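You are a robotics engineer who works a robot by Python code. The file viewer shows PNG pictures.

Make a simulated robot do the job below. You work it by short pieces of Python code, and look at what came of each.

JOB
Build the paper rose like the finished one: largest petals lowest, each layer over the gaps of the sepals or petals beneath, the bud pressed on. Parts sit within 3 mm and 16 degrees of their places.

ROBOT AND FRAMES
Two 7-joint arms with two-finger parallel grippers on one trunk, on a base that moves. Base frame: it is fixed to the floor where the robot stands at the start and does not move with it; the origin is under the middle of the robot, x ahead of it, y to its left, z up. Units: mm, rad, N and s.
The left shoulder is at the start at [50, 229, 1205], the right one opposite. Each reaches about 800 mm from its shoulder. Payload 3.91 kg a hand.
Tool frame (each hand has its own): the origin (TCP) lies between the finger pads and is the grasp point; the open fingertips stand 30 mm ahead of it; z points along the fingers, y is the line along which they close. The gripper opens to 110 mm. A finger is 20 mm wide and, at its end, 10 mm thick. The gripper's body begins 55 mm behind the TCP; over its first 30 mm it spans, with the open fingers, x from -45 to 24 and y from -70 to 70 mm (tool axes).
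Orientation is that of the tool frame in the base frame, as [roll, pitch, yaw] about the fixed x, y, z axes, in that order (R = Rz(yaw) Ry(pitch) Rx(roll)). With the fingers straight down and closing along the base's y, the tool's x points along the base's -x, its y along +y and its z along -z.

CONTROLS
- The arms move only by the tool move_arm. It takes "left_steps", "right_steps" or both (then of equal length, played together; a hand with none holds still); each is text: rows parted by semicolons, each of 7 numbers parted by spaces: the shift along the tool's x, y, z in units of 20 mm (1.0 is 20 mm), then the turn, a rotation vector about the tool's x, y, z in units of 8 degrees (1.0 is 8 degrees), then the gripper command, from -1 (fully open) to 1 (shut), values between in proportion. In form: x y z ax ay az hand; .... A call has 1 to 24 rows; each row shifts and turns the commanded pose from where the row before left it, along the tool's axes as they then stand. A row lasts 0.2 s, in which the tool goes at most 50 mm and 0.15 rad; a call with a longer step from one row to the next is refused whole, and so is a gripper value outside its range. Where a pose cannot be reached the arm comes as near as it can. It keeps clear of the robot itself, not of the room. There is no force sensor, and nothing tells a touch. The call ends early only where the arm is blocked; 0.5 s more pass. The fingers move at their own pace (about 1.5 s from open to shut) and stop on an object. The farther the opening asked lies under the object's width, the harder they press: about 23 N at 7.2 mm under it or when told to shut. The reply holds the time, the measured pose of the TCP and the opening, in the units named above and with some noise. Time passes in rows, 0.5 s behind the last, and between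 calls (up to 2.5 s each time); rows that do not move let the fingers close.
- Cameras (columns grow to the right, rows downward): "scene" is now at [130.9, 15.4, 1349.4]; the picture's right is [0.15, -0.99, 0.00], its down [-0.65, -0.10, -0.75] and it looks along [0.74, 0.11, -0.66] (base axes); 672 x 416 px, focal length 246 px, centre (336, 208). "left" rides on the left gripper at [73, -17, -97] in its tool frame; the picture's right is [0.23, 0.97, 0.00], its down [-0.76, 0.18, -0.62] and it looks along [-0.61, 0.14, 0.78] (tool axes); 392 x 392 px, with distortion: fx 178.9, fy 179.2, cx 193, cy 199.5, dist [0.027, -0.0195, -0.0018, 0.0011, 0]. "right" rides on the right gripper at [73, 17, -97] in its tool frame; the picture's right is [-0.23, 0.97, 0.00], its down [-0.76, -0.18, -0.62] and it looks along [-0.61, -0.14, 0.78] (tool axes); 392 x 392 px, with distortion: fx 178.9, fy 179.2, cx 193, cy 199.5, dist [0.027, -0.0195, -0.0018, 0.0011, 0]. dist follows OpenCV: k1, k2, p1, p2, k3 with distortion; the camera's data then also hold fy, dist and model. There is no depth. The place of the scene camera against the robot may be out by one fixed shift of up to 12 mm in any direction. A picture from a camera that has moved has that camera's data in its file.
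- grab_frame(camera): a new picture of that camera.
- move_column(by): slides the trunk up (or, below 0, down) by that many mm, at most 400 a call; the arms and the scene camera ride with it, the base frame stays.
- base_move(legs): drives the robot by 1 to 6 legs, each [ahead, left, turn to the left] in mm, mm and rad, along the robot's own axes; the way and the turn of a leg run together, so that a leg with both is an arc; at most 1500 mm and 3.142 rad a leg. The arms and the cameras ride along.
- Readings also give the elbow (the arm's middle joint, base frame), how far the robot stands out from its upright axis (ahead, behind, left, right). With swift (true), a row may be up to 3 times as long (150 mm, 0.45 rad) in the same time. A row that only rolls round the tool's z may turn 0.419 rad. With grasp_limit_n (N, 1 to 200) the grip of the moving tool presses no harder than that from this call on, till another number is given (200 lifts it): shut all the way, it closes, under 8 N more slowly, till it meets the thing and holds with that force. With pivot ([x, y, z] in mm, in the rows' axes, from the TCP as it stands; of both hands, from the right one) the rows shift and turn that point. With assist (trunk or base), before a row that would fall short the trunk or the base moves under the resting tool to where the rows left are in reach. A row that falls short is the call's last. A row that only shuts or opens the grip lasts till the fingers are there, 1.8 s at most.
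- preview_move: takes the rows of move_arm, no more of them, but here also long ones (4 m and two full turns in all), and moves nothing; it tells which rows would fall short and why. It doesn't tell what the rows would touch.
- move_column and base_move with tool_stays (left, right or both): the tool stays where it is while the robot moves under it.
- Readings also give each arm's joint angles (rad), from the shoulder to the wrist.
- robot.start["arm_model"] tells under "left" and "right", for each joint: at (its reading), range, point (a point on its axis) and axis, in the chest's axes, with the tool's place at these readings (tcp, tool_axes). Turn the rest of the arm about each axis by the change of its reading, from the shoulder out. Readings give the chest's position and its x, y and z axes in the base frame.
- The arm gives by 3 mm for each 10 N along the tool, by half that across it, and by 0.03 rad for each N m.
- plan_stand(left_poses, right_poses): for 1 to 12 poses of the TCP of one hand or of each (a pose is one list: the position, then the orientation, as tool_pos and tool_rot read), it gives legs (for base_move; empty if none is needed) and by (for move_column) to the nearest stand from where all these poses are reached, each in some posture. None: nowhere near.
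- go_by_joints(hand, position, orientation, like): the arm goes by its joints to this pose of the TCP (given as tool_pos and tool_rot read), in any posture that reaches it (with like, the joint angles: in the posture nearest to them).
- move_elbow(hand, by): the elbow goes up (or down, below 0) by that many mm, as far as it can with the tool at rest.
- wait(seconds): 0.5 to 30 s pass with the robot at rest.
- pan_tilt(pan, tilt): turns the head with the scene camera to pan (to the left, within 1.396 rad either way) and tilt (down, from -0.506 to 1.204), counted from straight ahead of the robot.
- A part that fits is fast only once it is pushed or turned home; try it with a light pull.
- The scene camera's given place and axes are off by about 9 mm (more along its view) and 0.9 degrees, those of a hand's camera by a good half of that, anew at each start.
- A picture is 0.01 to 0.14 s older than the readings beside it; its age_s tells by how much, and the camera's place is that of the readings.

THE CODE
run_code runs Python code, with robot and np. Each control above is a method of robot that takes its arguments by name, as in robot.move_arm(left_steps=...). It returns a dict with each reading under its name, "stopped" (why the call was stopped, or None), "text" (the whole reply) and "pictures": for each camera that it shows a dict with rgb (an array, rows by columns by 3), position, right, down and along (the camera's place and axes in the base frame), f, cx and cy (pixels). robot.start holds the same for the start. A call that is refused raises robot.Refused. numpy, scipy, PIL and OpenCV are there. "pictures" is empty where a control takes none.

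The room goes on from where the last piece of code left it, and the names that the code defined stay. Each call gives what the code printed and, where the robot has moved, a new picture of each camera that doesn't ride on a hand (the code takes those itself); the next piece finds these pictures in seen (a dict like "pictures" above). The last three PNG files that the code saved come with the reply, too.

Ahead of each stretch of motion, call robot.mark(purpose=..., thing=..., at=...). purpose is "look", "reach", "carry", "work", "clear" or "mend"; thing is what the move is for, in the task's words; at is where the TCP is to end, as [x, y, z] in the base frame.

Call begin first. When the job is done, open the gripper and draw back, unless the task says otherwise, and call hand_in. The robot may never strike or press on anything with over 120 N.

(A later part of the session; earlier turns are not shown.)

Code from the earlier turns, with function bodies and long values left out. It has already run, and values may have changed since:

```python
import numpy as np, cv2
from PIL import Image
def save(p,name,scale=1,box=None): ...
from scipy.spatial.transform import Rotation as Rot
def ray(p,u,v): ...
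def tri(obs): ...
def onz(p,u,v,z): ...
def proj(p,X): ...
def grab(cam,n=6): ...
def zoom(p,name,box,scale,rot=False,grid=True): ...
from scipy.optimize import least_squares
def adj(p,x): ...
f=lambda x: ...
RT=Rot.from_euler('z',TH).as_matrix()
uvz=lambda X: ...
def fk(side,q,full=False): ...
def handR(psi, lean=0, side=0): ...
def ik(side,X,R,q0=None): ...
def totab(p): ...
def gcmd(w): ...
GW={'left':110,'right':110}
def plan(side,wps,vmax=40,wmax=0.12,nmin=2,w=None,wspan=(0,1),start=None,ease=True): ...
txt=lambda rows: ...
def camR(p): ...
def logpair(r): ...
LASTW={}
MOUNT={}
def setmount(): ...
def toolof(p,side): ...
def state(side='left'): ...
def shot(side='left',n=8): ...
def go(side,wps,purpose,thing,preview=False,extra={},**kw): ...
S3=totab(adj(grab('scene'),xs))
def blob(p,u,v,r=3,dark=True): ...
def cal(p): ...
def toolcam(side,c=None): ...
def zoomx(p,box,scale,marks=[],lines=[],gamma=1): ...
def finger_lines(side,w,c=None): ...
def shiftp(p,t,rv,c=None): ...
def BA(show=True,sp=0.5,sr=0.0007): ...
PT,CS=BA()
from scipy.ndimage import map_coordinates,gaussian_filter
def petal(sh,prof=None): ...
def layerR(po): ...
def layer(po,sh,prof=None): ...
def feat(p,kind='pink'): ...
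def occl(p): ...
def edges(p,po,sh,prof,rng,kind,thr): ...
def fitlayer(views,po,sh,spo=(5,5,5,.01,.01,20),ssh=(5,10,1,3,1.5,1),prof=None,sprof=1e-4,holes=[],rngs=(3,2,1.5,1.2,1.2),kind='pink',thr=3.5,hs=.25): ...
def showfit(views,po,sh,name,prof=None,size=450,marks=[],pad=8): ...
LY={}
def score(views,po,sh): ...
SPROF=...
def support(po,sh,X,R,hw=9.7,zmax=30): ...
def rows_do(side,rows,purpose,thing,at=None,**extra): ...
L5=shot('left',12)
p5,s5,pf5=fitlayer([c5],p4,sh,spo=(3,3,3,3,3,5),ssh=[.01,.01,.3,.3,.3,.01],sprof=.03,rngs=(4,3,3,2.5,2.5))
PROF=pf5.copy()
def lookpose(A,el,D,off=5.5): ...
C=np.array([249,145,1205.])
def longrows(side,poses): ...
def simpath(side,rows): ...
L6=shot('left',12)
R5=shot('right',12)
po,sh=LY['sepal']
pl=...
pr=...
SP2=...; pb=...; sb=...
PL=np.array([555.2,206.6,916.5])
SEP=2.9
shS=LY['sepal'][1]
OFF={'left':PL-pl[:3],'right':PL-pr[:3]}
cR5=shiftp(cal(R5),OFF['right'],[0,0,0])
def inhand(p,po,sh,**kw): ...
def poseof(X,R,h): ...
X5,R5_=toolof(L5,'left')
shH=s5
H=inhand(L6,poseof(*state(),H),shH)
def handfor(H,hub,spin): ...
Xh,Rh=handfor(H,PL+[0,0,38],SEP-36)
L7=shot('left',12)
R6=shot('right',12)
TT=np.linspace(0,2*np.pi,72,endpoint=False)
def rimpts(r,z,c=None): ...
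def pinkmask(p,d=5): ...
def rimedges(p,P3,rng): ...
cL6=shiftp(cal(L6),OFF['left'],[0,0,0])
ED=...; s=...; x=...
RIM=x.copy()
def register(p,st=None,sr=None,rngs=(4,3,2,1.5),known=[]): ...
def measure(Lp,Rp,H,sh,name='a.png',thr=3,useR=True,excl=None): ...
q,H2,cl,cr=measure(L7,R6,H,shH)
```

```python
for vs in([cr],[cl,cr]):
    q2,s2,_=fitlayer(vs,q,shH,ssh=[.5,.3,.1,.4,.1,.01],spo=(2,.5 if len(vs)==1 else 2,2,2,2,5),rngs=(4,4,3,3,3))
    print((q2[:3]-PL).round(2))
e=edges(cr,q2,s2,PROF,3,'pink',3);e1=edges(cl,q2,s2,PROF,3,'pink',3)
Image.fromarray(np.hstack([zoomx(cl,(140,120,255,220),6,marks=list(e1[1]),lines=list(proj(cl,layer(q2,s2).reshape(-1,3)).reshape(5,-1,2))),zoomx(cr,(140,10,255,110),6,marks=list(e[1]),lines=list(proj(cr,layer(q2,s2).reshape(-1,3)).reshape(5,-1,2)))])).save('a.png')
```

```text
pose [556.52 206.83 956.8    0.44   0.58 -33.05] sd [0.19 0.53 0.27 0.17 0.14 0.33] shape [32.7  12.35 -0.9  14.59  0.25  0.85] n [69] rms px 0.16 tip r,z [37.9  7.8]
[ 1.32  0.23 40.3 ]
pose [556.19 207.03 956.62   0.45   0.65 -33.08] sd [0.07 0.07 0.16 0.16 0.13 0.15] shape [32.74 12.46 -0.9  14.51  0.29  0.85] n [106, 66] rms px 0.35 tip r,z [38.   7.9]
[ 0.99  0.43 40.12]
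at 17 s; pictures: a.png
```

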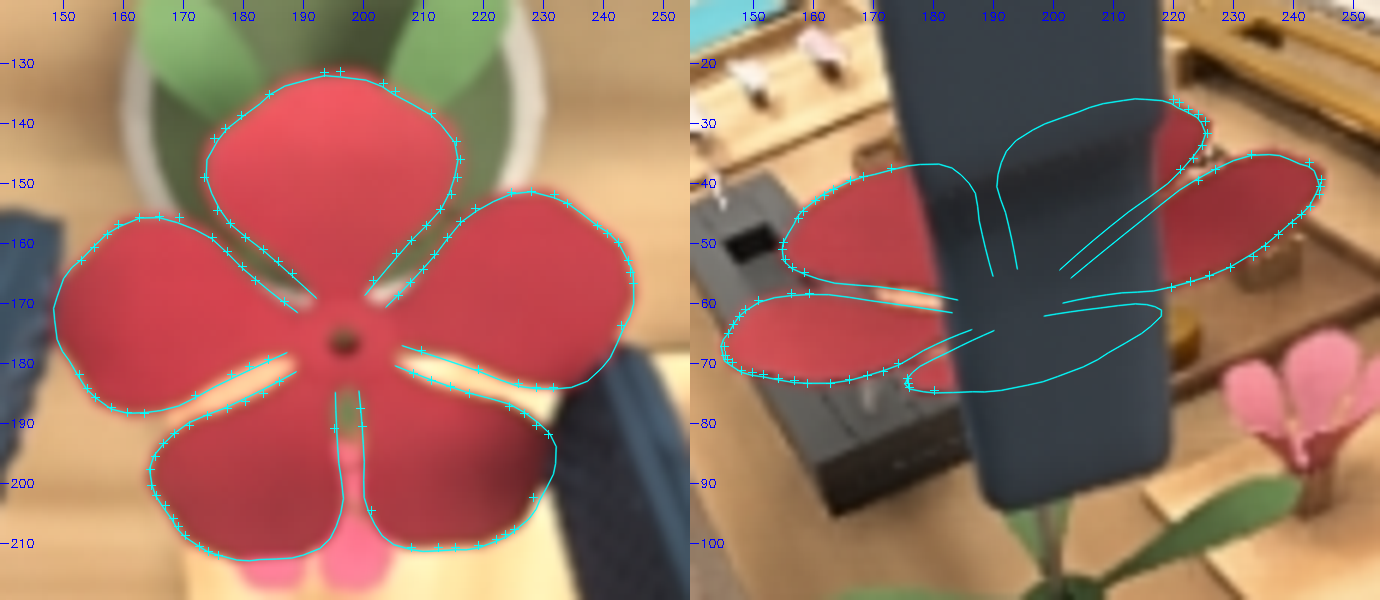

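```python
shH=s2.copy()
def measure(Lp,Rp,H,sh,name='a.png',thr=3,excl=None,rngs=(4,3,3,2.5),hub=4):
    cl,cr=register(Lp),register(Rp)
    X,R=toolof(Lp,'left');c0=cal(Lp);D=camR(cl)@camR(c0).T;Xr,Rr=cl['position']+D@(X-c0['position']),D@R
    ss=[.3,.3,.1,.3,.1,.01]
    ql,sl,_=fitlayer([cl],poseof(Xr,Rr,H),sh,ssh=ss,spo=(2,2,1,2,2,5),rngs=rngs,thr=thr)
    if excl is not None: cr['excl']=excl(cr)
    qr,sr,_=fitlayer([cr],ql,sh,ssh=ss,spo=(2,1,2,2,2,3),rngs=rngs,thr=thr)
    o,d=cr['position'],qr[:3]-cr['position'];n=np.cross(ql[:3]-cl['position'],[0,0,1])
    q=ql.copy();q[:3]=o+d*((ql[:3]-o)@n)/(d@n);q[3:]=(ql[3:]+qr[3:])/2
    bot=q[:3]-layerR(q)[:,2]*hub
    print('L',(ql[:3]-PL).round(2),'R',(qr[:3]-PL).round(2),'inhand',((ql[:3]-Xr)@Rr).round(2))
    print('==> hub top',(q[:3]-PL).round(2),'hub bottom',(bot-PL).round(2),'tilt',q[3:5].round(1),'spin-SEP',((q[5]-SEP)%72).round(1))
    ims=[]
    for c,qq,s_ in((cl,ql,sl),(cr,qr,sr)):
        u,v=proj(c,(q[:3]*2+PL)/3)[0].round().astype(int)
        ims.append(zoomx(c,(u-60,v-55,u+60,v+65),5.6,marks=list(proj(c,[q[:3],PL+[0,0,29.5]])),lines=list(proj(c,layer(qq,s_).reshape(-1,3)).reshape(5,-1,2))))
    Image.fromarray(np.hstack(ims)).save(name)
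    return q,((ql[:3]-Xr)@Rr,Rr.T@layerR(q)),cl,cr
def rel(d,purpose,thing,R=None,**kw):
    X,R0=state('left');return go('left',[(X+np.array(d,float),R0 if R is None else R)],purpose,thing,**kw)
q,H,cl,cr=measure(L7,R6,H,shH)
d=PL+[0,0,35.7]-q[:3];print(d)
rel(d,'carry','largest petal layer')
L8=shot('left',12);R7=shot('right',12)
q,H,cl,cr=measure(L8,R7,H,shH)
```

```text
left reg [1.3229 0.6818 2.0981 0.     0.0004 0.0001] n 22 28 rms 0.15
right reg [ 0.0834  0.0525 -0.0872  0.      0.      0.0001] n 74 40 rms 0.35
pose [555.76 207.04 957.12   0.15   0.13 -33.09] sd [0.52 0.08 0.88 0.4  0.41 0.2 ] shape [32.43 12.23 -0.92 14.35  0.3   0.85] n [113] rms px 0.28 tip r,z [37.7  7.7]
pose [556.51 206.85 956.73   0.39   0.58 -33.09] sd [0.26 0.77 0.34 0.16 0.13 0.34] shape [32.74 12.47 -0.88 14.58  0.27  0.85] n [67] rms px 0.16 tip r,z [38.   7.9]
L [ 0.56  0.44 40.62] R [ 1.31  0.25 40.23] inhand [ 0.76  3.47 31.36]
==> hub top [ 1.38  0.46 40.15] hub bottom [ 1.36  0.48 36.15] tilt [0.3 0.4] spin-SEP 36.0
[-1.3819 -0.4642 -4.4452]
2 rows; at [552.75 203.44 982.62] err [-0.44  1.19  0.47] rot err [-0.01  0.06  0.02] w 69.1 q [1.496, 0.483, -1.613, 2.206, -1.658, 1.552, -1.676] t 17.7
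left reg [ 0.2827 -1.2476  1.1624 -0.0007  0.0005 -0.0007] n 15 25 rms 0.15
right reg [ 0.05    0.015  -0.0438 -0.0001 -0.0001  0.    ] n 54 40 rms 0.23
pose [553.07 205.6  951.77   0.09   0.24 -33.12] sd [0.48 0.07 0.81 0.4  0.41 0.21] shape [32.54 12.29 -0.93 14.37  0.31  0.85] n [112] rms px 0.28 tip r,z [37.8  7.8]
pose [553.46 205.38 951.84   0.44   0.65 -33.04] sd [0.25 0.78 0.36 0.19 0.14 0.31] shape [32.76 12.48 -0.88 14.68  0.27  0.85] n [66] rms px 0.15 tip r,z [38.   7.9]
L [-2.13 -1.   35.27] R [-1.74 -1.22 35.34] inhand [ 0.53  3.46 31.79]
==> hub top [-1.67 -0.99 35.23] hub bottom [-1.7  -0.97 31.23] tilt [0.3 0.4] spin-SEP 36.0
at 18 s; pictures: scene, a.png
```

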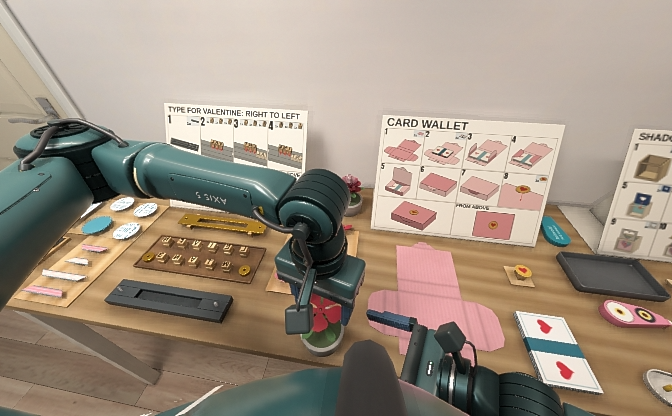

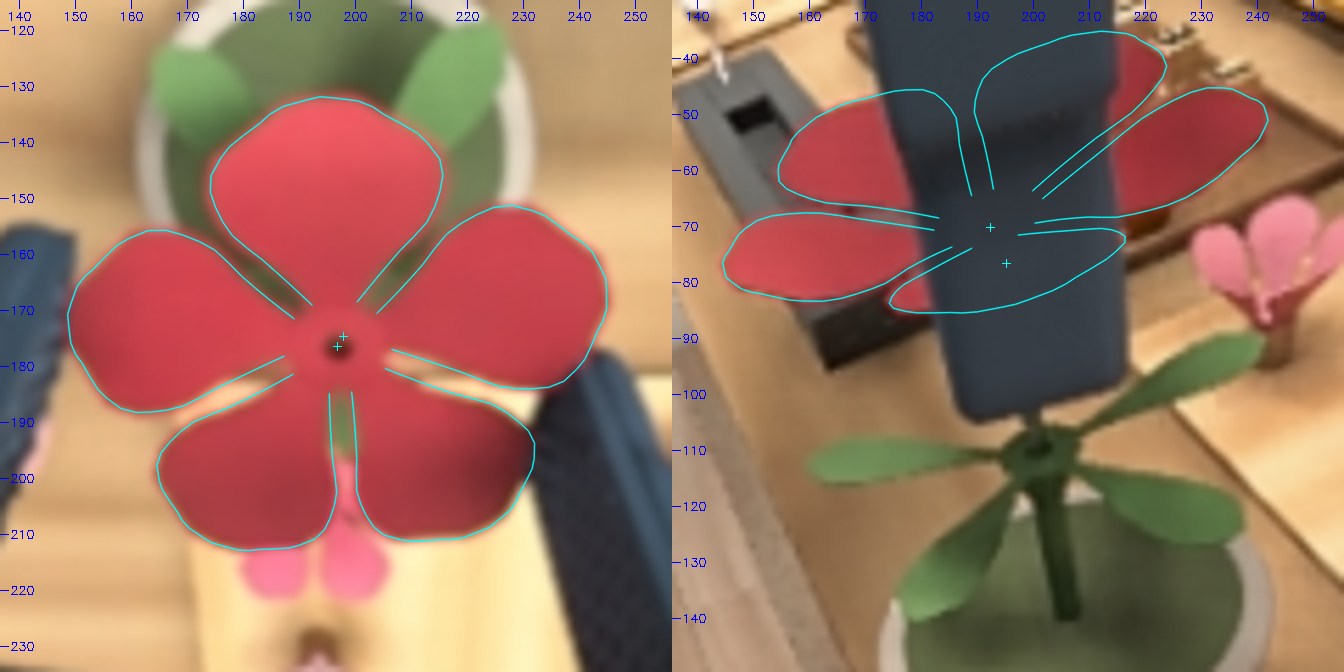

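```python
print(fk('left',[1.496,0.483,-1.613,2.206,-1.658,1.552,-1.676])[0]-fk('left',[1.506,0.489,-1.604,2.208,-1.644,1.559,-1.679])[0])
r=robot.wait(seconds=0.6);print(r['text']);print(state()[0],RT.T@r['left_tool_pos'])
L9=shot('left',12);R8=shot('right',12)
q,H,cl,cr=measure(L9,R8,H,shH)
```

```text
[-1.1852 -1.764  -4.9977]
clock: 18.3
left_tool_pos: [584.0, 65.7, 982.6]
left_tool_rot: [3.141, -0.013, 2.643]
left_grip_width: 69.1
left_joint angles: [1.497, 0.483, -1.613, 2.206, -1.658, 1.552, -1.676]
left_elbow: [683.6, 350.0, 1180.9]
right_tool_pos: [523.5, -4.9, 921.4]
right_tool_rot: [3.136, -1.228, 1.022]
right_grip_width: 110.2
right_joint angles: [0.215, 0.969, -1.124, 2.351, -2.501, 0.283, -0.075]
right_elbow: [258.0, -400.7, 1021.7]
trunk travel left (down, up): [-425.0, 78.0]
robot x, y, heading: [277.6, 81.0, -0.24]
stands out: [390.0, 295.0, 411.0, 541.0]
chest position: [276.0, 82.5, 1203.7]
chest axes: [[0.9713, -0.2378, 0.0], [0.2378, 0.9713, 0.0], [0.0, 0.0, 1.0]]
head pan, tilt: [0.15, 0.719]
[552.5152 203.4066 982.909 ] [551.6443 202.6352 982.6   ]
left reg [-0.0797 -1.2231  1.0086 -0.0009  0.0003 -0.0005] n 20 24 rms 0.19
right reg [-0.0008  0.0153  0.0071 -0.     -0.0002 -0.    ] n 54 40 rms 0.28
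pose [552.57 205.6  951.69  -0.21   0.31 -33.33] sd [0.45 0.07 0.75 0.39 0.4  0.2 ] shape [32.55 12.28 -0.92 14.44  0.3   0.85] n [116] rms px 0.28 tip r,z [37.8  7.8]
pose [553.04 205.34 951.37   0.46   0.75 -32.91] sd [0.25 0.79 0.37 0.2  0.16 0.33] shape [32.74 12.47 -0.89 14.77  0.28  0.85] n [64] rms px 0.22 tip r,z [38.   7.9]
L [-2.63 -1.   35.19] R [-2.16 -1.26 34.87] inhand [ 0.45  3.51 32.  ]
==> hub top [-2.08 -0.99 34.75] hub bottom [-2.12 -0.98 30.75] tilt [0.1 0.5] spin-SEP 36.0
at 18 s; pictures: scene, a.png
```

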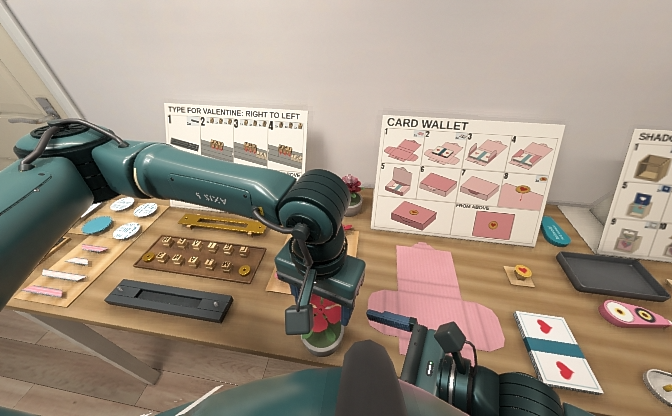

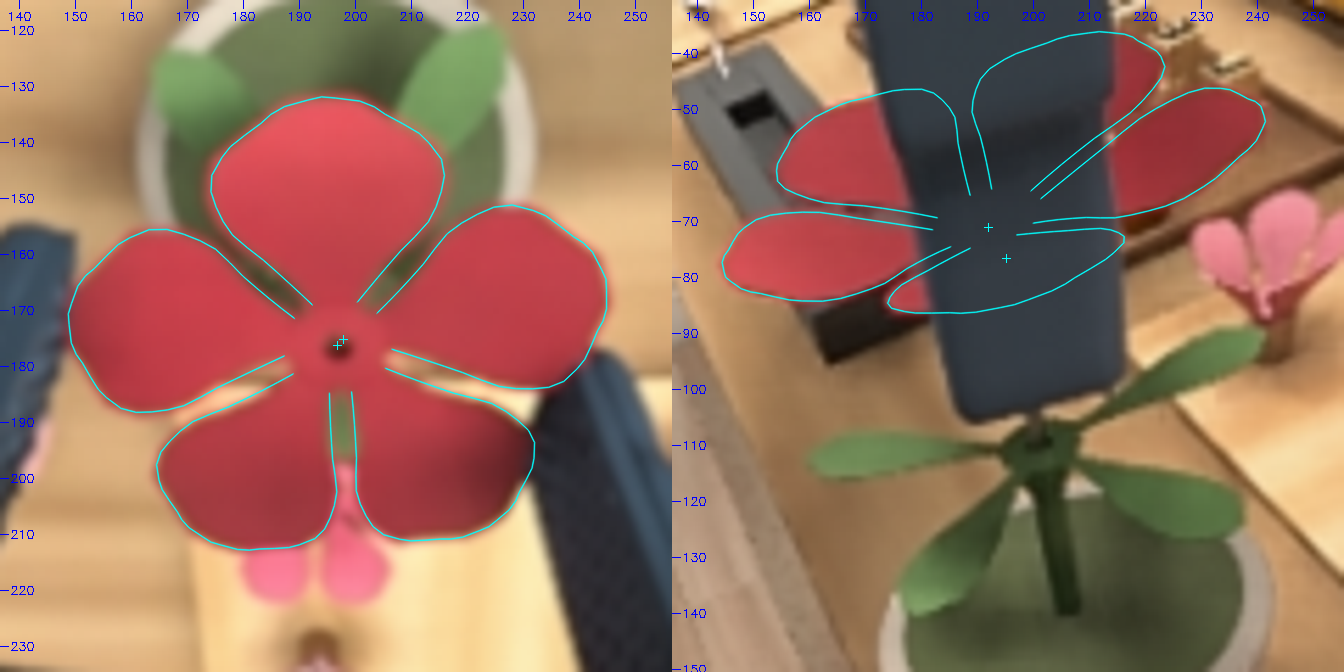

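```python
def nudge(d,purpose,thing,n=1,rest=3,rot=None,**extra):
    X,R=state('left');t=R.T@np.array(d,float)/20/n;g=gcmd(GW['left']);rv=np.zeros(3) if rot is None else R.T@np.array(rot,float)/8/n
    return rows_do('left',[[*t,*rv,g]]*n+[[0,0,0,0,0,0,g]]*rest,purpose,thing,at=X+d,**extra)
nudge([2.1,1.0,0.2],'carry','largest petal layer')
L9=shot('left',12);R8=shot('right',12)
q,H,cl,cr=measure(L9,R8,H,shH)
```

```text
stopped None at [554.72 203.27 983.2 ] w 69.1 t 19.2
left reg [ 0.1641  0.1243  0.41   -0.0005  0.0005 -0.0005] n 21 25 rms 0.17
right reg [ 0.0754 -0.1027  0.0682 -0.0001 -0.0001  0.    ] n 71 40 rms 0.35
pose [554.98 206.9  951.4    0.04   0.46 -33.17] sd [0.42 0.07 0.7  0.4  0.39 0.2 ] shape [32.64 12.31 -0.92 14.47  0.31  0.85] n [112] rms px 0.27 tip r,z [37.9  7.8]
pose [555.41 206.59 951.41   0.41   0.62 -33.2 ] sd [0.26 0.8  0.37 0.18 0.14 0.3 ] shape [32.8  12.46 -0.88 14.64  0.27  0.85] n [69] rms px 0.15 tip r,z [38.   7.9]
L [-0.22  0.3  34.9 ] R [ 0.21 -0.01 34.91] inhand [ 0.47  3.53 31.99]
==> hub top [ 0.31  0.31 34.77] hub bottom [ 0.27  0.33 30.77] tilt [0.2 0.5] spin-SEP 35.9
at 19 s; pictures: scene, a.png
```

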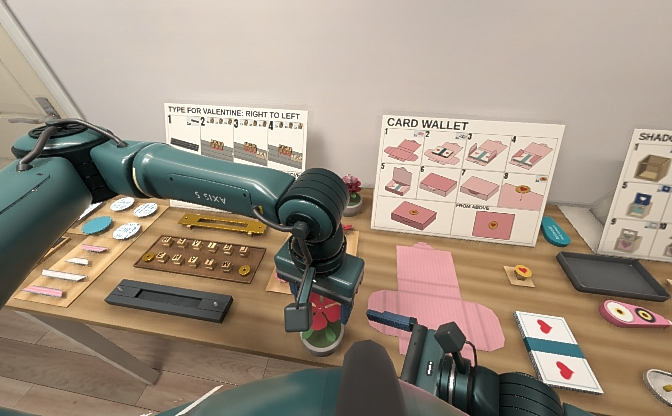

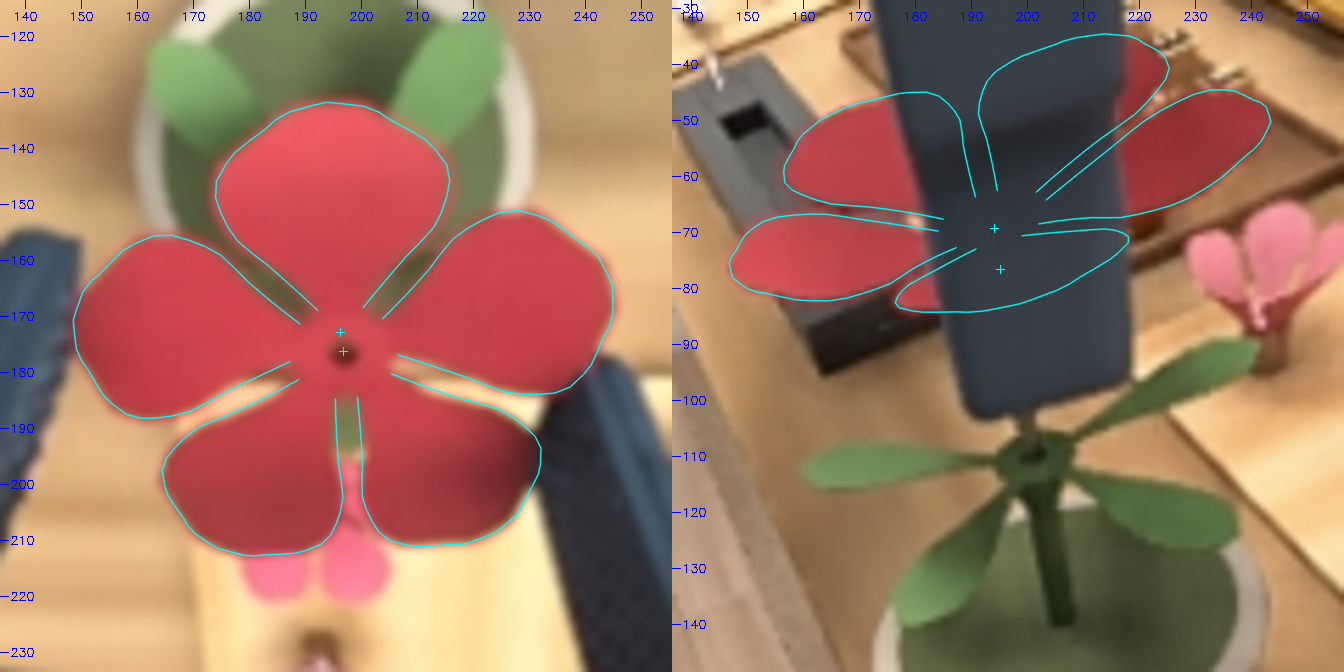

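```python
nudge([-.25,-.25,-10],'carry','largest petal layer',n=5,rest=2)
L9=shot('left',12);R8=shot('right',12)
q,H,cl,cr=measure(L9,R8,H,shH)
Image.fromarray(zoomx(L9,(170,155,225,205),14,gamma=.7)).save('b.png')
```

```text
stopped None at [554.79 203.21 971.95] w 69.1 t 20.7
left reg [ 0.3152  0.0865  0.2741 -0.0003  0.0005 -0.0006] n 17 23 rms 0.15
right reg [ 0.0282 -0.0567 -0.0284  0.0001 -0.     -0.    ] n 51 40 rms 0.22
pose [555.32 206.76 939.84  -0.41   0.13 -33.49] sd [0.43 0.07 0.71 0.44 0.45 0.21] shape [32.64 12.41 -0.9  14.49  0.3   0.85] n [105] rms px 0.26 tip r,z [37.9  7.9]
pose [555.42 206.47 940.17   0.37   0.72 -33.05] sd [0.26 0.81 0.42 0.21 0.2  0.33] shape [32.83 12.47 -0.89 14.61  0.28  0.85] n [65] rms px 0.15 tip r,z [38.1  7.9]
L [ 0.12  0.16 23.34] R [ 0.22 -0.13 23.67] inhand [ 0.34  3.55 32.14]
==> hub top [ 0.31  0.16 23.52] hub bottom [ 0.28  0.16 19.52] tilt [-0.   0.4] spin-SEP 35.8
at 21 s; pictures: scene, a.png, b.png
```

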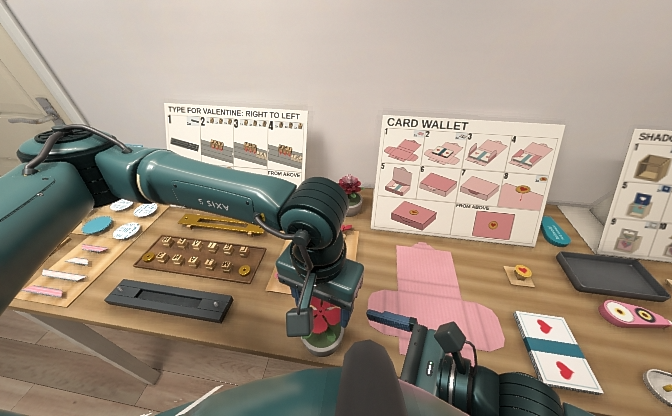

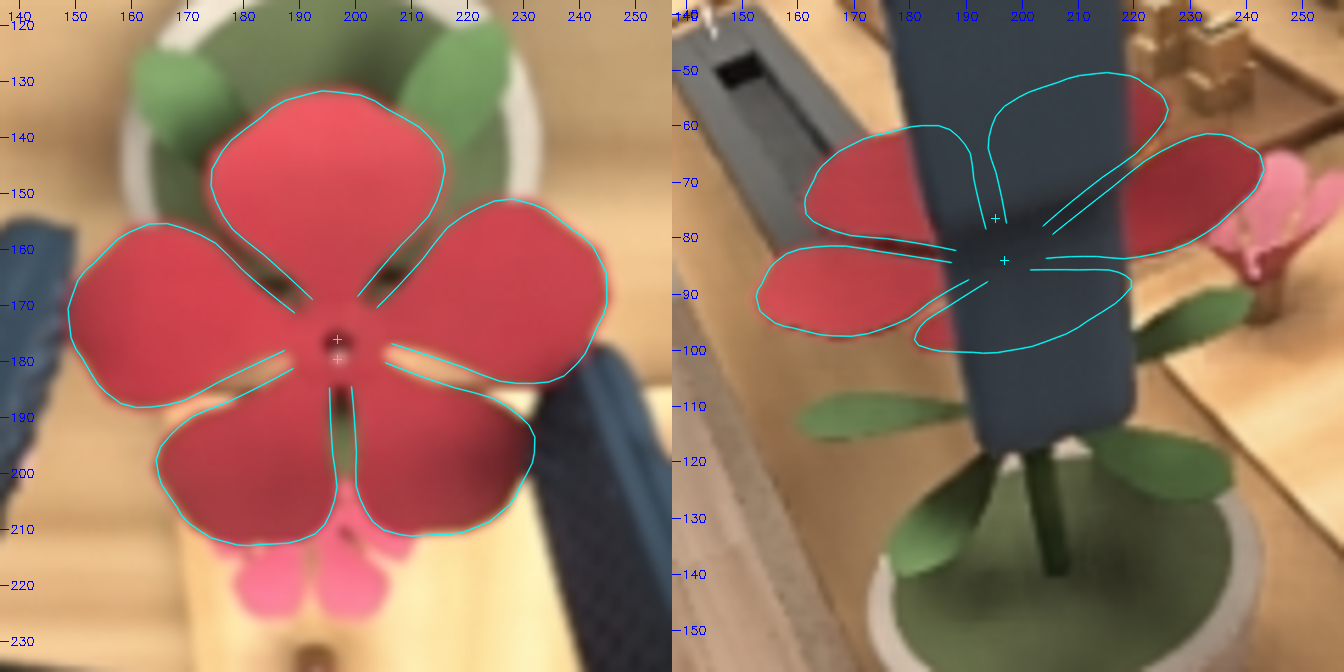

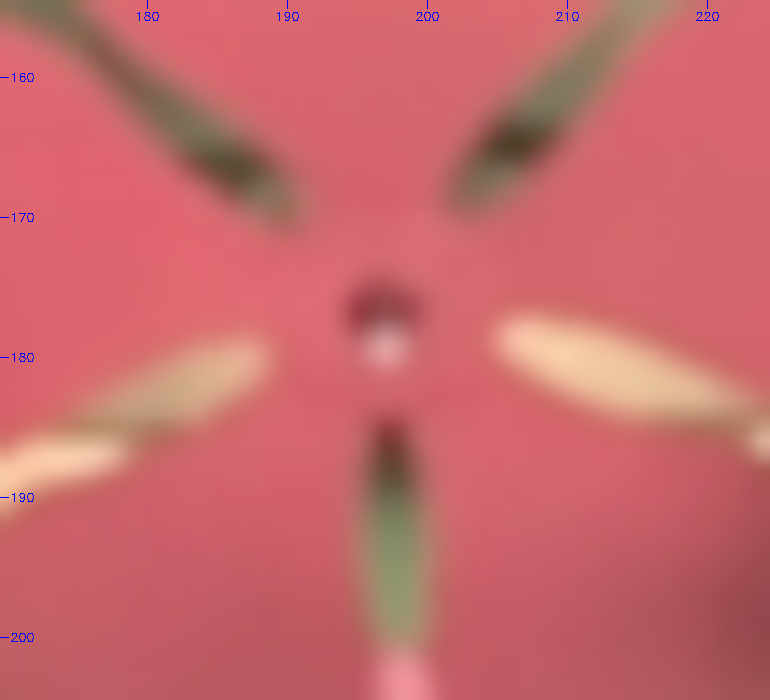

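```python
nudge([-.2,-.1,-18.3],'carry','largest petal layer',n=4,rest=2)
L9=shot('left',12);R8=shot('right',12)
q,H,cl,cr=measure(L9,R8,H,shH)
po,sh=LY['tilt'];Rl=layerR(po);n=Rl[:,2];print('axis',n)
for k in(1,-1):
    y=Rl@np.array([np.cos(np.radians(72*k)),np.sin(np.radians(72*k)),0])*k
    print('closing axis',y,'psi',np.degrees(np.arctan2(y[1],y[0]))-90,'elev',np.degrees(np.arcsin(y[2])))
print(tri([(CS['L3'],16,240),(S3,348,178)]),onz(S3,348,216.5,840),onz(CS['L3'],66,165,840),onz(CS['R2'],256,201.5,840))
```

```text
stopped None at [553.71 202.09 952.99] w 69.1 t 22.0
left reg [ 1.3277  0.8759  0.3791  0.0002  0.0001 -0.0001] n 17 16 rms 0.18
right reg [ 0.0436  0.0397 -0.0901  0.      0.     -0.0001] n 16 40 rms 0.2
pose [555.22 206.57 921.09  -0.1    0.45 -33.23] sd [0.44 0.07 0.73 0.39 0.39 0.18] shape [32.58 12.27 -0.96 14.62  0.35  0.85] n [117] rms px 0.28 tip r,z [37.8  7.8]
pose [555.05 206.78 922.3    0.66   0.89 -33.05] sd [0.26 0.78 0.5  0.27 0.25 0.38] shape [32.75 12.47 -0.88 14.44  0.27  0.85] n [63] rms px 0.18 tip r,z [38.   7.9]
L [ 0.02 -0.03  4.59] R [-0.15  0.18  5.8 ] inhand [ 0.4   3.52 32.08]
==> hub top [-0.21 -0.04  5.93] hub bottom [-0.26 -0.02  1.93] tilt [0.3 0.7] spin-SEP 36.0
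axis [0.5194 0.1408 0.8428]
closing axis [ 0.0135  0.9849 -0.1728] psi -0.7854562985675528 elev -9.953288851156714
closing axis [-0.4913  0.8562  0.1597] psi 29.846353632677776 elev 9.19151629103982
(array([904.8, 200.3, 965. ]), [4.1, 4.1]) [894.5 196.2 840. ] [906.7 177.5 840. ] [900.5 208.9 840. ]
at 22 s; pictures: scene, a.png
```

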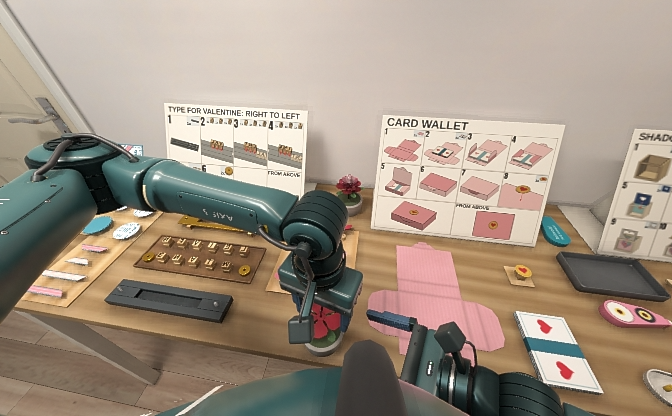

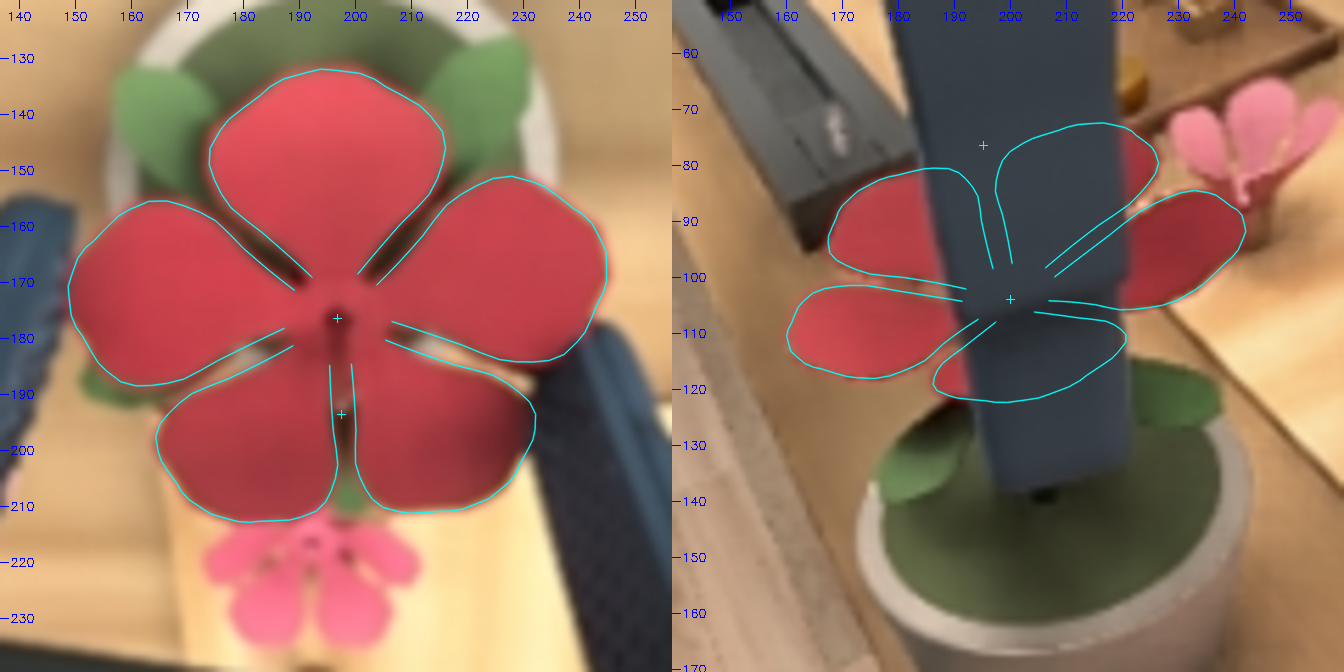

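```python
def contacts(po,sh,X,R,hw=9.7,zmax=29):
    M=layer(po,sh);M=np.concatenate([M[:,:-1]*(1-t)+M[:,1:]*t for t in np.linspace(0,1,12,endpoint=False)],1)
    out=[]
    for i in range(5):
        T=(M[i]-X)@R;T=T[(abs(T[:,0])<hw)&(T[:,2]<zmax)]
        if len(T): j=abs(T[:,1]).argmax();out.append((i,T[j].round(1).tolist()))
    return [o for o in out if abs(o[1][1])>0.75*max(abs(p[1][1]) for p in out)]
po,sh=LY['tilt']
for psi in(-20,-15,-10,-5,0,15):
    for side in (0,-4):
        R=handR(psi,0,side);print(psi,side,contacts(po,sh,np.array([833,212,876]),R))
Rg=handR(-10);Xg=np.array([833,212,876.]);Ht=((po[:3]-Xg)@Rg,Rg.T@layerR(po))
for sp in(SEP,SEP-72):
    X,R=handfor(Ht,PL+[0,0,42],sp);print(X,ik('left',X-C,R),(X+R@MOUNT['left'][0]).round())
    print(robot.preview_move(left_steps=longrows('left',[([600,230,1010],handR(-15)),(X,R),(X-[0,0,25],R)]))['text'])
```

```text
-20 0 [(1, [7.8, 30.0, 24.2]), (3, [1.2, -29.9, 6.1]), (4, [-9.6, -23.7, 18.0])]
-20 -4 [(1, [5.7, 31.7, 23.3]), (3, [2.6, -29.4, 7.2])]
-15 0 [(1, [6.4, 30.6, 23.5]), (3, [3.8, -29.7, 6.1]), (4, [-9.7, -26.2, 17.3])]
-15 -4 [(1, [6.4, 32.2, 21.3]), (3, [3.8, -29.2, 8.1]), (4, [-9.7, -24.9, 19.1])]
-10 0 [(1, [3.7, 31.1, 23.5]), (3, [1.9, -29.3, 9.5]), (4, [-9.6, -28.0, 17.4])]
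-10 -4 [(1, [3.7, 32.6, 21.3]), (3, [6.3, -28.7, 8.1]), (4, [-9.6, -26.7, 19.3])]
-5 0 [(1, [1.0, 31.3, 23.5]), (3, [4.5, -29.0, 9.5]), (4, [-9.6, -29.4, 18.0])]
-5 -4 [(1, [1.0, 32.8, 21.3]), (3, [4.5, -28.3, 11.5]), (4, [-9.6, -28.0, 20.0])]
0 0 [(1, [-1.7, 31.3, 23.5]), (3, [7.0, -28.5, 9.5]), (4, [-9.6, -30.3, 19.1])]
0 -4 [(1, [-1.7, 32.8, 21.3]), (3, [7.0, -27.8, 11.5]), (4, [-9.4, -28.9, 21.1])]
15 0 [(1, [-6.4, 30.3, 21.6]), (4, [-5.9, -33.0, 21.1])]
15 -4 [(1, [-6.4, 31.7, 19.4]), (4, [-5.9, -31.5, 23.4])]
[544.7251 207.2305 984.8709] (array([ 1.36,  0.34, -1.69,  2.46, -2.32,  1.94, -1.48]), np.float64(6.1), array([342., 313., -66.])) [ 430.  215. 1027.]
every row is in reach
[552.5627 216.757  984.8709] (array([ 1.88,  0.81, -2.17,  2.46, -2.06,  0.68, -2.95]), np.float64(6.5), array([269., 442.,  58.])) [ 525.  328. 1027.]
every row is in reach
at 22 s; pictures: scene
```

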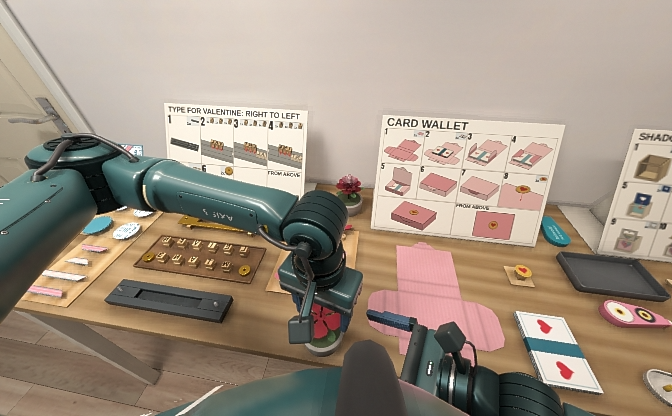

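```python
def grip(w,purpose,thing,rest=0,**extra):
    return rows_do('left',[[0,0,0,0,0,0,gcmd(w)]]*(1+rest),purpose,thing,**extra)
def go(side,wps,purpose,thing,preview=False,extra={},rest=0,pre=[],**kw):
    rows,w=plan(side,wps,**kw);rows=list(pre)+rows+[np.r_[np.zeros(6),gcmd(w)]]*rest
    if preview:
        print(len(rows),robot.preview_move(**{side+'_steps':txt(rows[:24])})['text']);return
    robot.mark(purpose=purpose,thing=thing,at=[float(v) for v in (RT@np.array(wps[-1][0],float)).round(1)])
    for i in range(0,len(rows),24):
        r=robot.move_arm(**{side+'_steps':txt(rows[i:i+24])},**extra)
        if r['stopped']: print('STOPPED',r['stopped'],r['text']);break
    GW[side]=w;logpair(r)
    X,R=state(side)
    Rw=[b for a,b in wps if b is not None]
    print(len(rows),'rows; at',X.round(2),'err',(X-wps[-1][0]).round(2),'rot err',np.degrees(Rot.from_matrix(R@Rw[-1].T).as_rotvec()).round(2) if Rw else '','w',LASTW[side],'q',r[side+'_joint angles'],'t',r['clock'])
    return r
LY['red']=(q,shH)
grip(80,'clear','largest petal layer')
X,R=state();Rg=handR(-7.5)
r=go('left',[(X+[0,0,38],R),([700,210,985],handR(-11)),([822,212,935],Rg)],'reach','second petal layer',rest=2)
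L10=shot('left',12);R9=shot('right',12);c=cal(L10);cr=register(R9)
q1,_,_=fitlayer([cr],np.r_[PL+[0,0,4],0,0,SEP+36],shH,ssh=[1e-3]*6,spo=(.5,.5,3,3,3,10),rngs=(4,3,3,2.5));print(q1[:3]-PL,(q1[5]-SEP)%72)
po,sh=LY['tilt']
pt,st,_=fitlayer([c,CS['L3'],CS['R2']],po,sh,spo=(2,2,2,3,3,5),ssh=(.5,1,.3,.5,.3,.3),rngs=(4,3,3,2.5))
pt1,_,_=fitlayer([c],pt,st,spo=(2,2,.5,2,2,5),ssh=[1e-3]*6,rngs=(4,3,3,2.5))
Image.fromarray(np.hstack([zoomx(c,(130,110,260,240),5.2,lines=list(proj(c,layer(pt1,st).reshape(-1,3)).reshape(5,-1,2))),zoomx(cr,(135,50,265,180),5.2,lines=list(proj(cr,layer(q1,shH).reshape(-1,3)).reshape(5,-1,2)))])).save('a.png')
save(L10,'b.png',2.5)
```

```text
stopped None at [553.72 202.19 953.11] w 79.9 t 22.6
12 rows; at [821.76 214.86 935.87] err [-0.24  2.86  0.87] rot err [ 0.07 -0.13  0.05] w 79.9 q [1.435, 0.201, -1.602, 1.009, -1.656, 1.452, -2.457] t 25.1
right reg [ 0.2888  0.6135 -1.0061  0.     -0.0001 -0.0002] n 31 39 rms 0.18
pose [554.86 206.22 919.02   0.48   0.13  38.56] sd [0.14 0.37 0.23 0.17 0.18 0.23] shape [32.74 12.46 -0.9  14.51  0.29  0.85] n [121] rms px 0.23 tip r,z [38.   7.9]
[-0.3364 -0.3766  2.5169] 35.663974945328235
pose [826.84 209.71 849.5   -8.58  31.36  14.38] sd [0.29 0.1  0.52 0.22 0.21 0.23] shape [28.98 23.87 -0.58 12.39  0.78  0.36] n [108, 87, 72] rms px 0.29 tip r,z [32.5 12.1]
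pose [826.67 209.68 849.3   -8.58  31.64  14.48] sd [0.23 0.1  0.44 0.3  0.24 0.31] shape [28.98 23.87 -0.58 12.39  0.78  0.36] n [103] rms px 0.2 tip r,z [32.5 12.1]
at 25 s; pictures: scene, a.png, b.png
```

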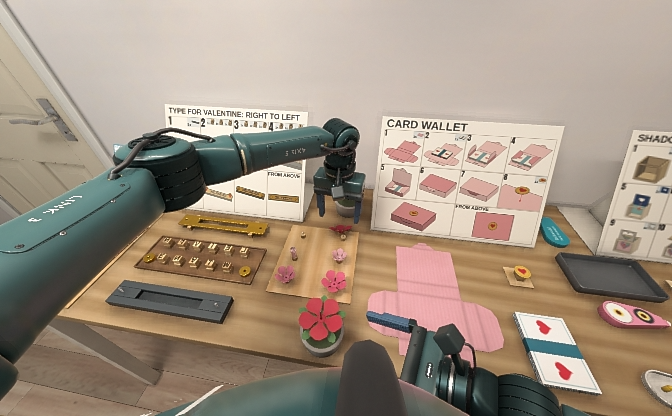

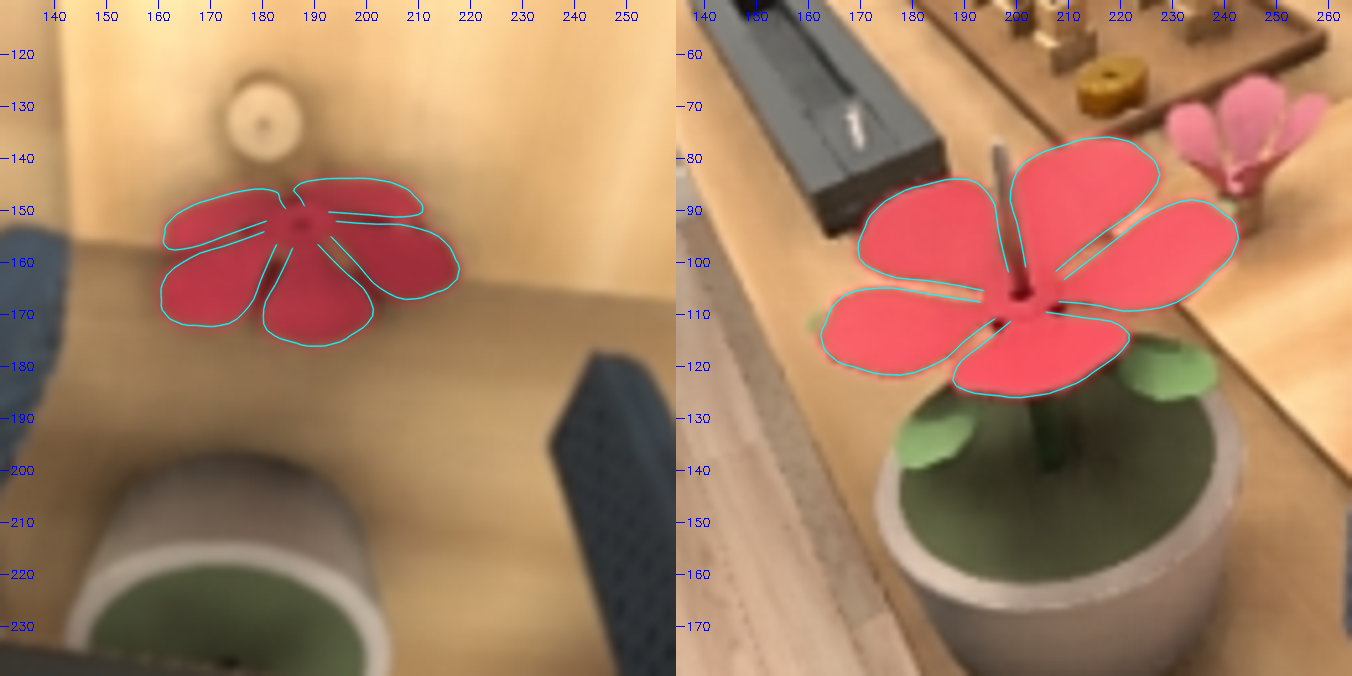

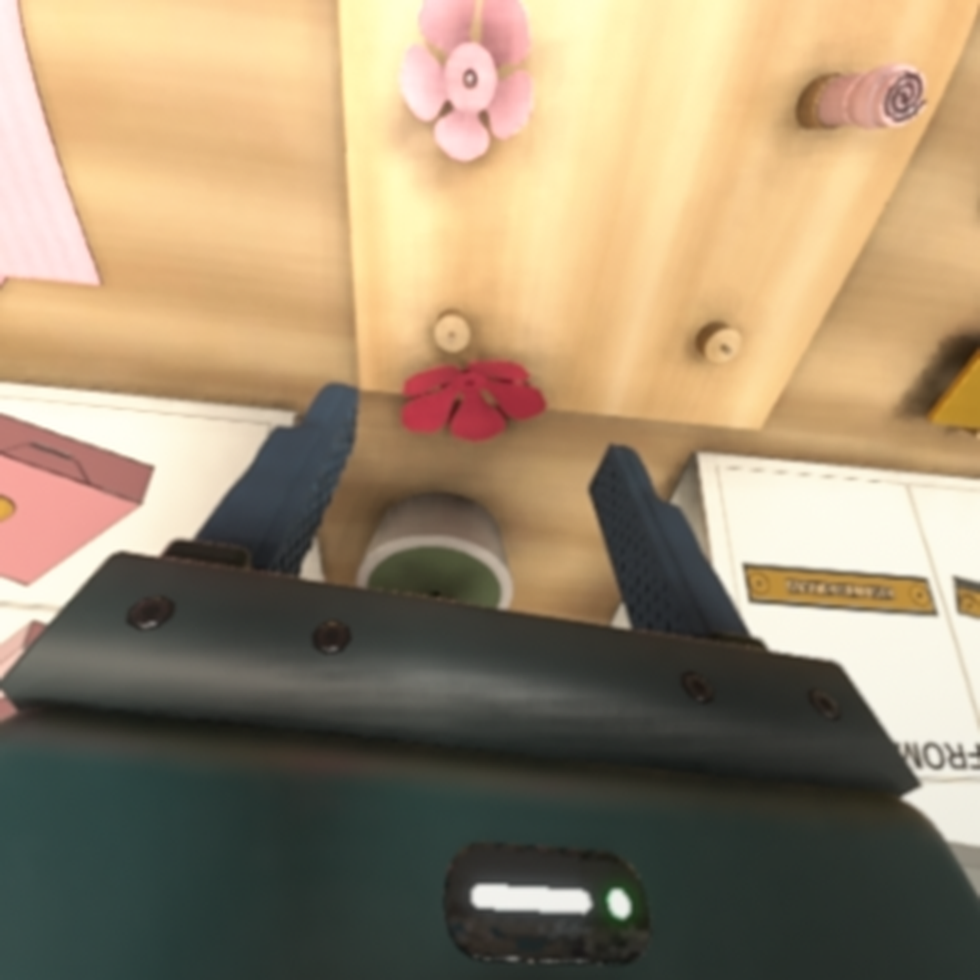

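```python
print('model rose stem',onz(c,173.5,237.3,881))
LY['red']=(q1,shH);LY['tilt']=(pt1,st)
Xg=np.array([832.5,212,877.]);
for psi in(-9,-7.5,-6): print(psi,contacts(pt1,st,Xg,handR(psi)))
cs=contacts(pt1,st,Xg,Rg);ys=[a[1][1] for a in cs];Xg=Xg+Rg[:,1]*(max(ys)+min(ys))/2;print(Xg)
r=go('left',[(Xg+[-1,0,25],Rg),(Xg,Rg)],'reach','second petal layer',vmax=25,rest=2)
L11=shot('left',12);c=cal(L11);X,R=state()
pt2,_,_=fitlayer([c],pt1,st,spo=(2,2,1,2,2,5),ssh=[1e-3]*6,rngs=(4,3,3,2.5));print(contacts(pt2,st,X,R))
Image.fromarray(zoomx(c,(120,120,280,230),7,gamma=.7,lines=list(proj(c,layer(pt2,st).reshape(-1,3)).reshape(5,-1,2))+finger_lines('left',80))).save('a.png')
```

```text
model rose stem [929.2 201.7 881. ]
-9 [(1, [4.0, 31.2, 23.2]), (3, [3.2, -28.7, 9.2]), (4, [-9.6, -27.9, 17.4])]
-7.5 [(1, [3.2, 31.2, 23.2]), (3, [4.0, -28.6, 9.2]), (4, [-9.6, -28.3, 17.6])]
-6 [(1, [2.4, 31.3, 23.2]), (3, [4.7, -28.5, 9.2]), (4, [-9.6, -28.6, 17.8])]
[832.6697 213.2889 877.    ]
6 rows; at [832.07 211.39 876.4 ] err [-0.59 -1.9  -0.6 ] rot err [ 0.   -0.08  0.04] w 79.9 q [1.339, 0.119, -1.632, 0.826, -1.686, 1.351, -2.545] t 26.4
pose [826.63 208.66 849.78  -8.09  31.63  14.37] sd [0.23 0.08 0.34 0.2  0.17 0.26] shape [28.98 23.87 -0.58 12.39  0.78  0.36] n [111] rms px 0.27 tip r,z [32.5 12.1]
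[(1, [2.7, 30.8, 21.9]), (3, [3.7, -29.1, 8.3]), (4, [-9.6, -28.7, 16.7])]
at 26 s; pictures: scene, a.png
```

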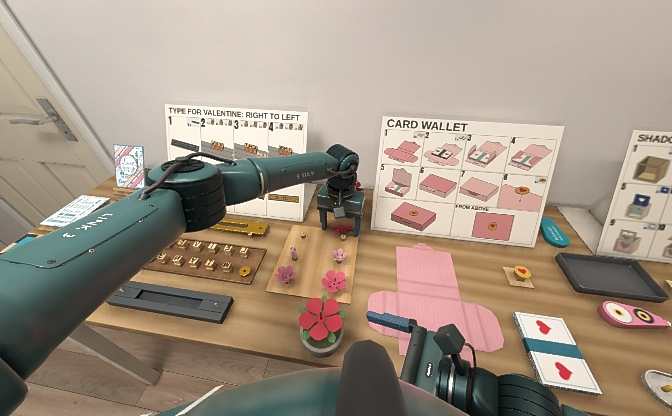

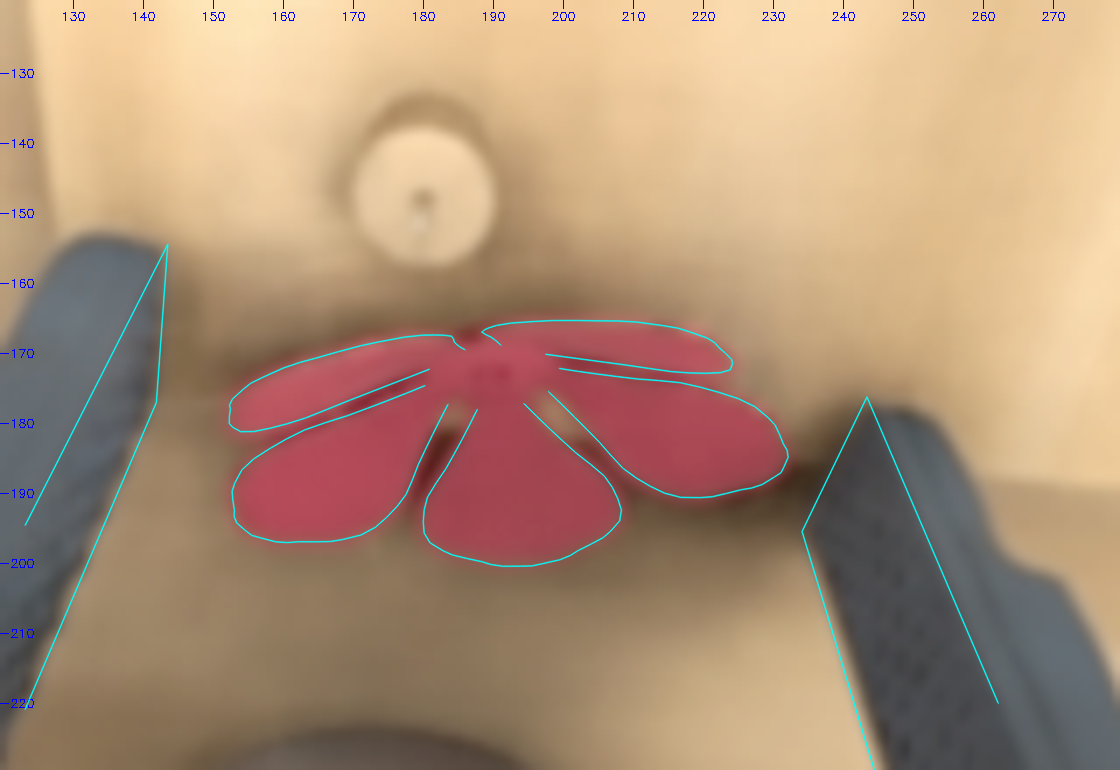

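```python
grip(53,'reach','second petal layer',rest=1)
L12=shot('left',12);X,R=state()
H=inhand(L12,pt2,st,spo=(2,2,2,5,5,5));pg=poseof(X,R,H);print(H[0],contacts(pg,st,X,R))
c=cal(L12);Image.fromarray(zoomx(c,(120,120,280,230),7,gamma=.7,lines=list(proj(c,layer(pg,st).reshape(-1,3)).reshape(5,-1,2)))).save('a.png')
if 55<LASTW['left']<63:
    r=go('left',[(X+[-2,0,22],R),(X+[-25,0,55],R)],'carry','second petal layer',vmax=25,rest=1)
    L13=shot('left',12);X,R=state()
    H=inhand(L13,poseof(X,R,H),st,spo=(2,2,2,5,5,5));pg=poseof(X,R,H);print(H[0],contacts(pg,st,X,R))
    c=cal(L13);Image.fromarray(zoomx(c,(120,120,280,230),7,gamma=.7,lines=list(proj(c,layer(pg,st).reshape(-1,3)).reshape(5,-1,2)))).save('b.png')
```

```text
stopped None at [831.3  212.19 877.49] w 60.1 t 28.6
pose [826.14 208.18 849.69  -8.5   31.32  14.18] sd [0.35 0.11 0.54 0.23 0.21 0.32] shape [28.98 23.87 -0.58 12.39  0.78  0.36] n [86] rms px 0.2 tip r,z [32.5 12.1]
[ 4.7084 -4.6762 27.7868] [(1, [2.3, 29.6, 23.3]), (3, [3.4, -30.2, 9.3]), (4, [-9.5, -29.8, 17.4])]
5 rows; at [808.52 211.79 933.33] err [ 2.22 -0.4   0.83] rot err [-0.03 -0.1   0.09] w 60.1 q [1.428, 0.236, -1.611, 1.1, -1.667, 1.443, -2.396] t 29.8
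pose [803.57 207.66 905.24  -9.11  31.58  14.4 ] sd [0.41 0.11 0.63 0.23 0.22 0.32] shape [28.98 23.87 -0.58 12.39  0.78  0.36] n [90] rms px 0.23 tip r,z [32.5 12.1]
[ 4.5353 -4.7427 28.0623] [(1, [2.2, 29.6, 23.9]), (3, [3.0, -30.1, 9.3]), (4, [-9.7, -29.7, 17.5])]
at 30 s; pictures: scene, a.png, b.png
```

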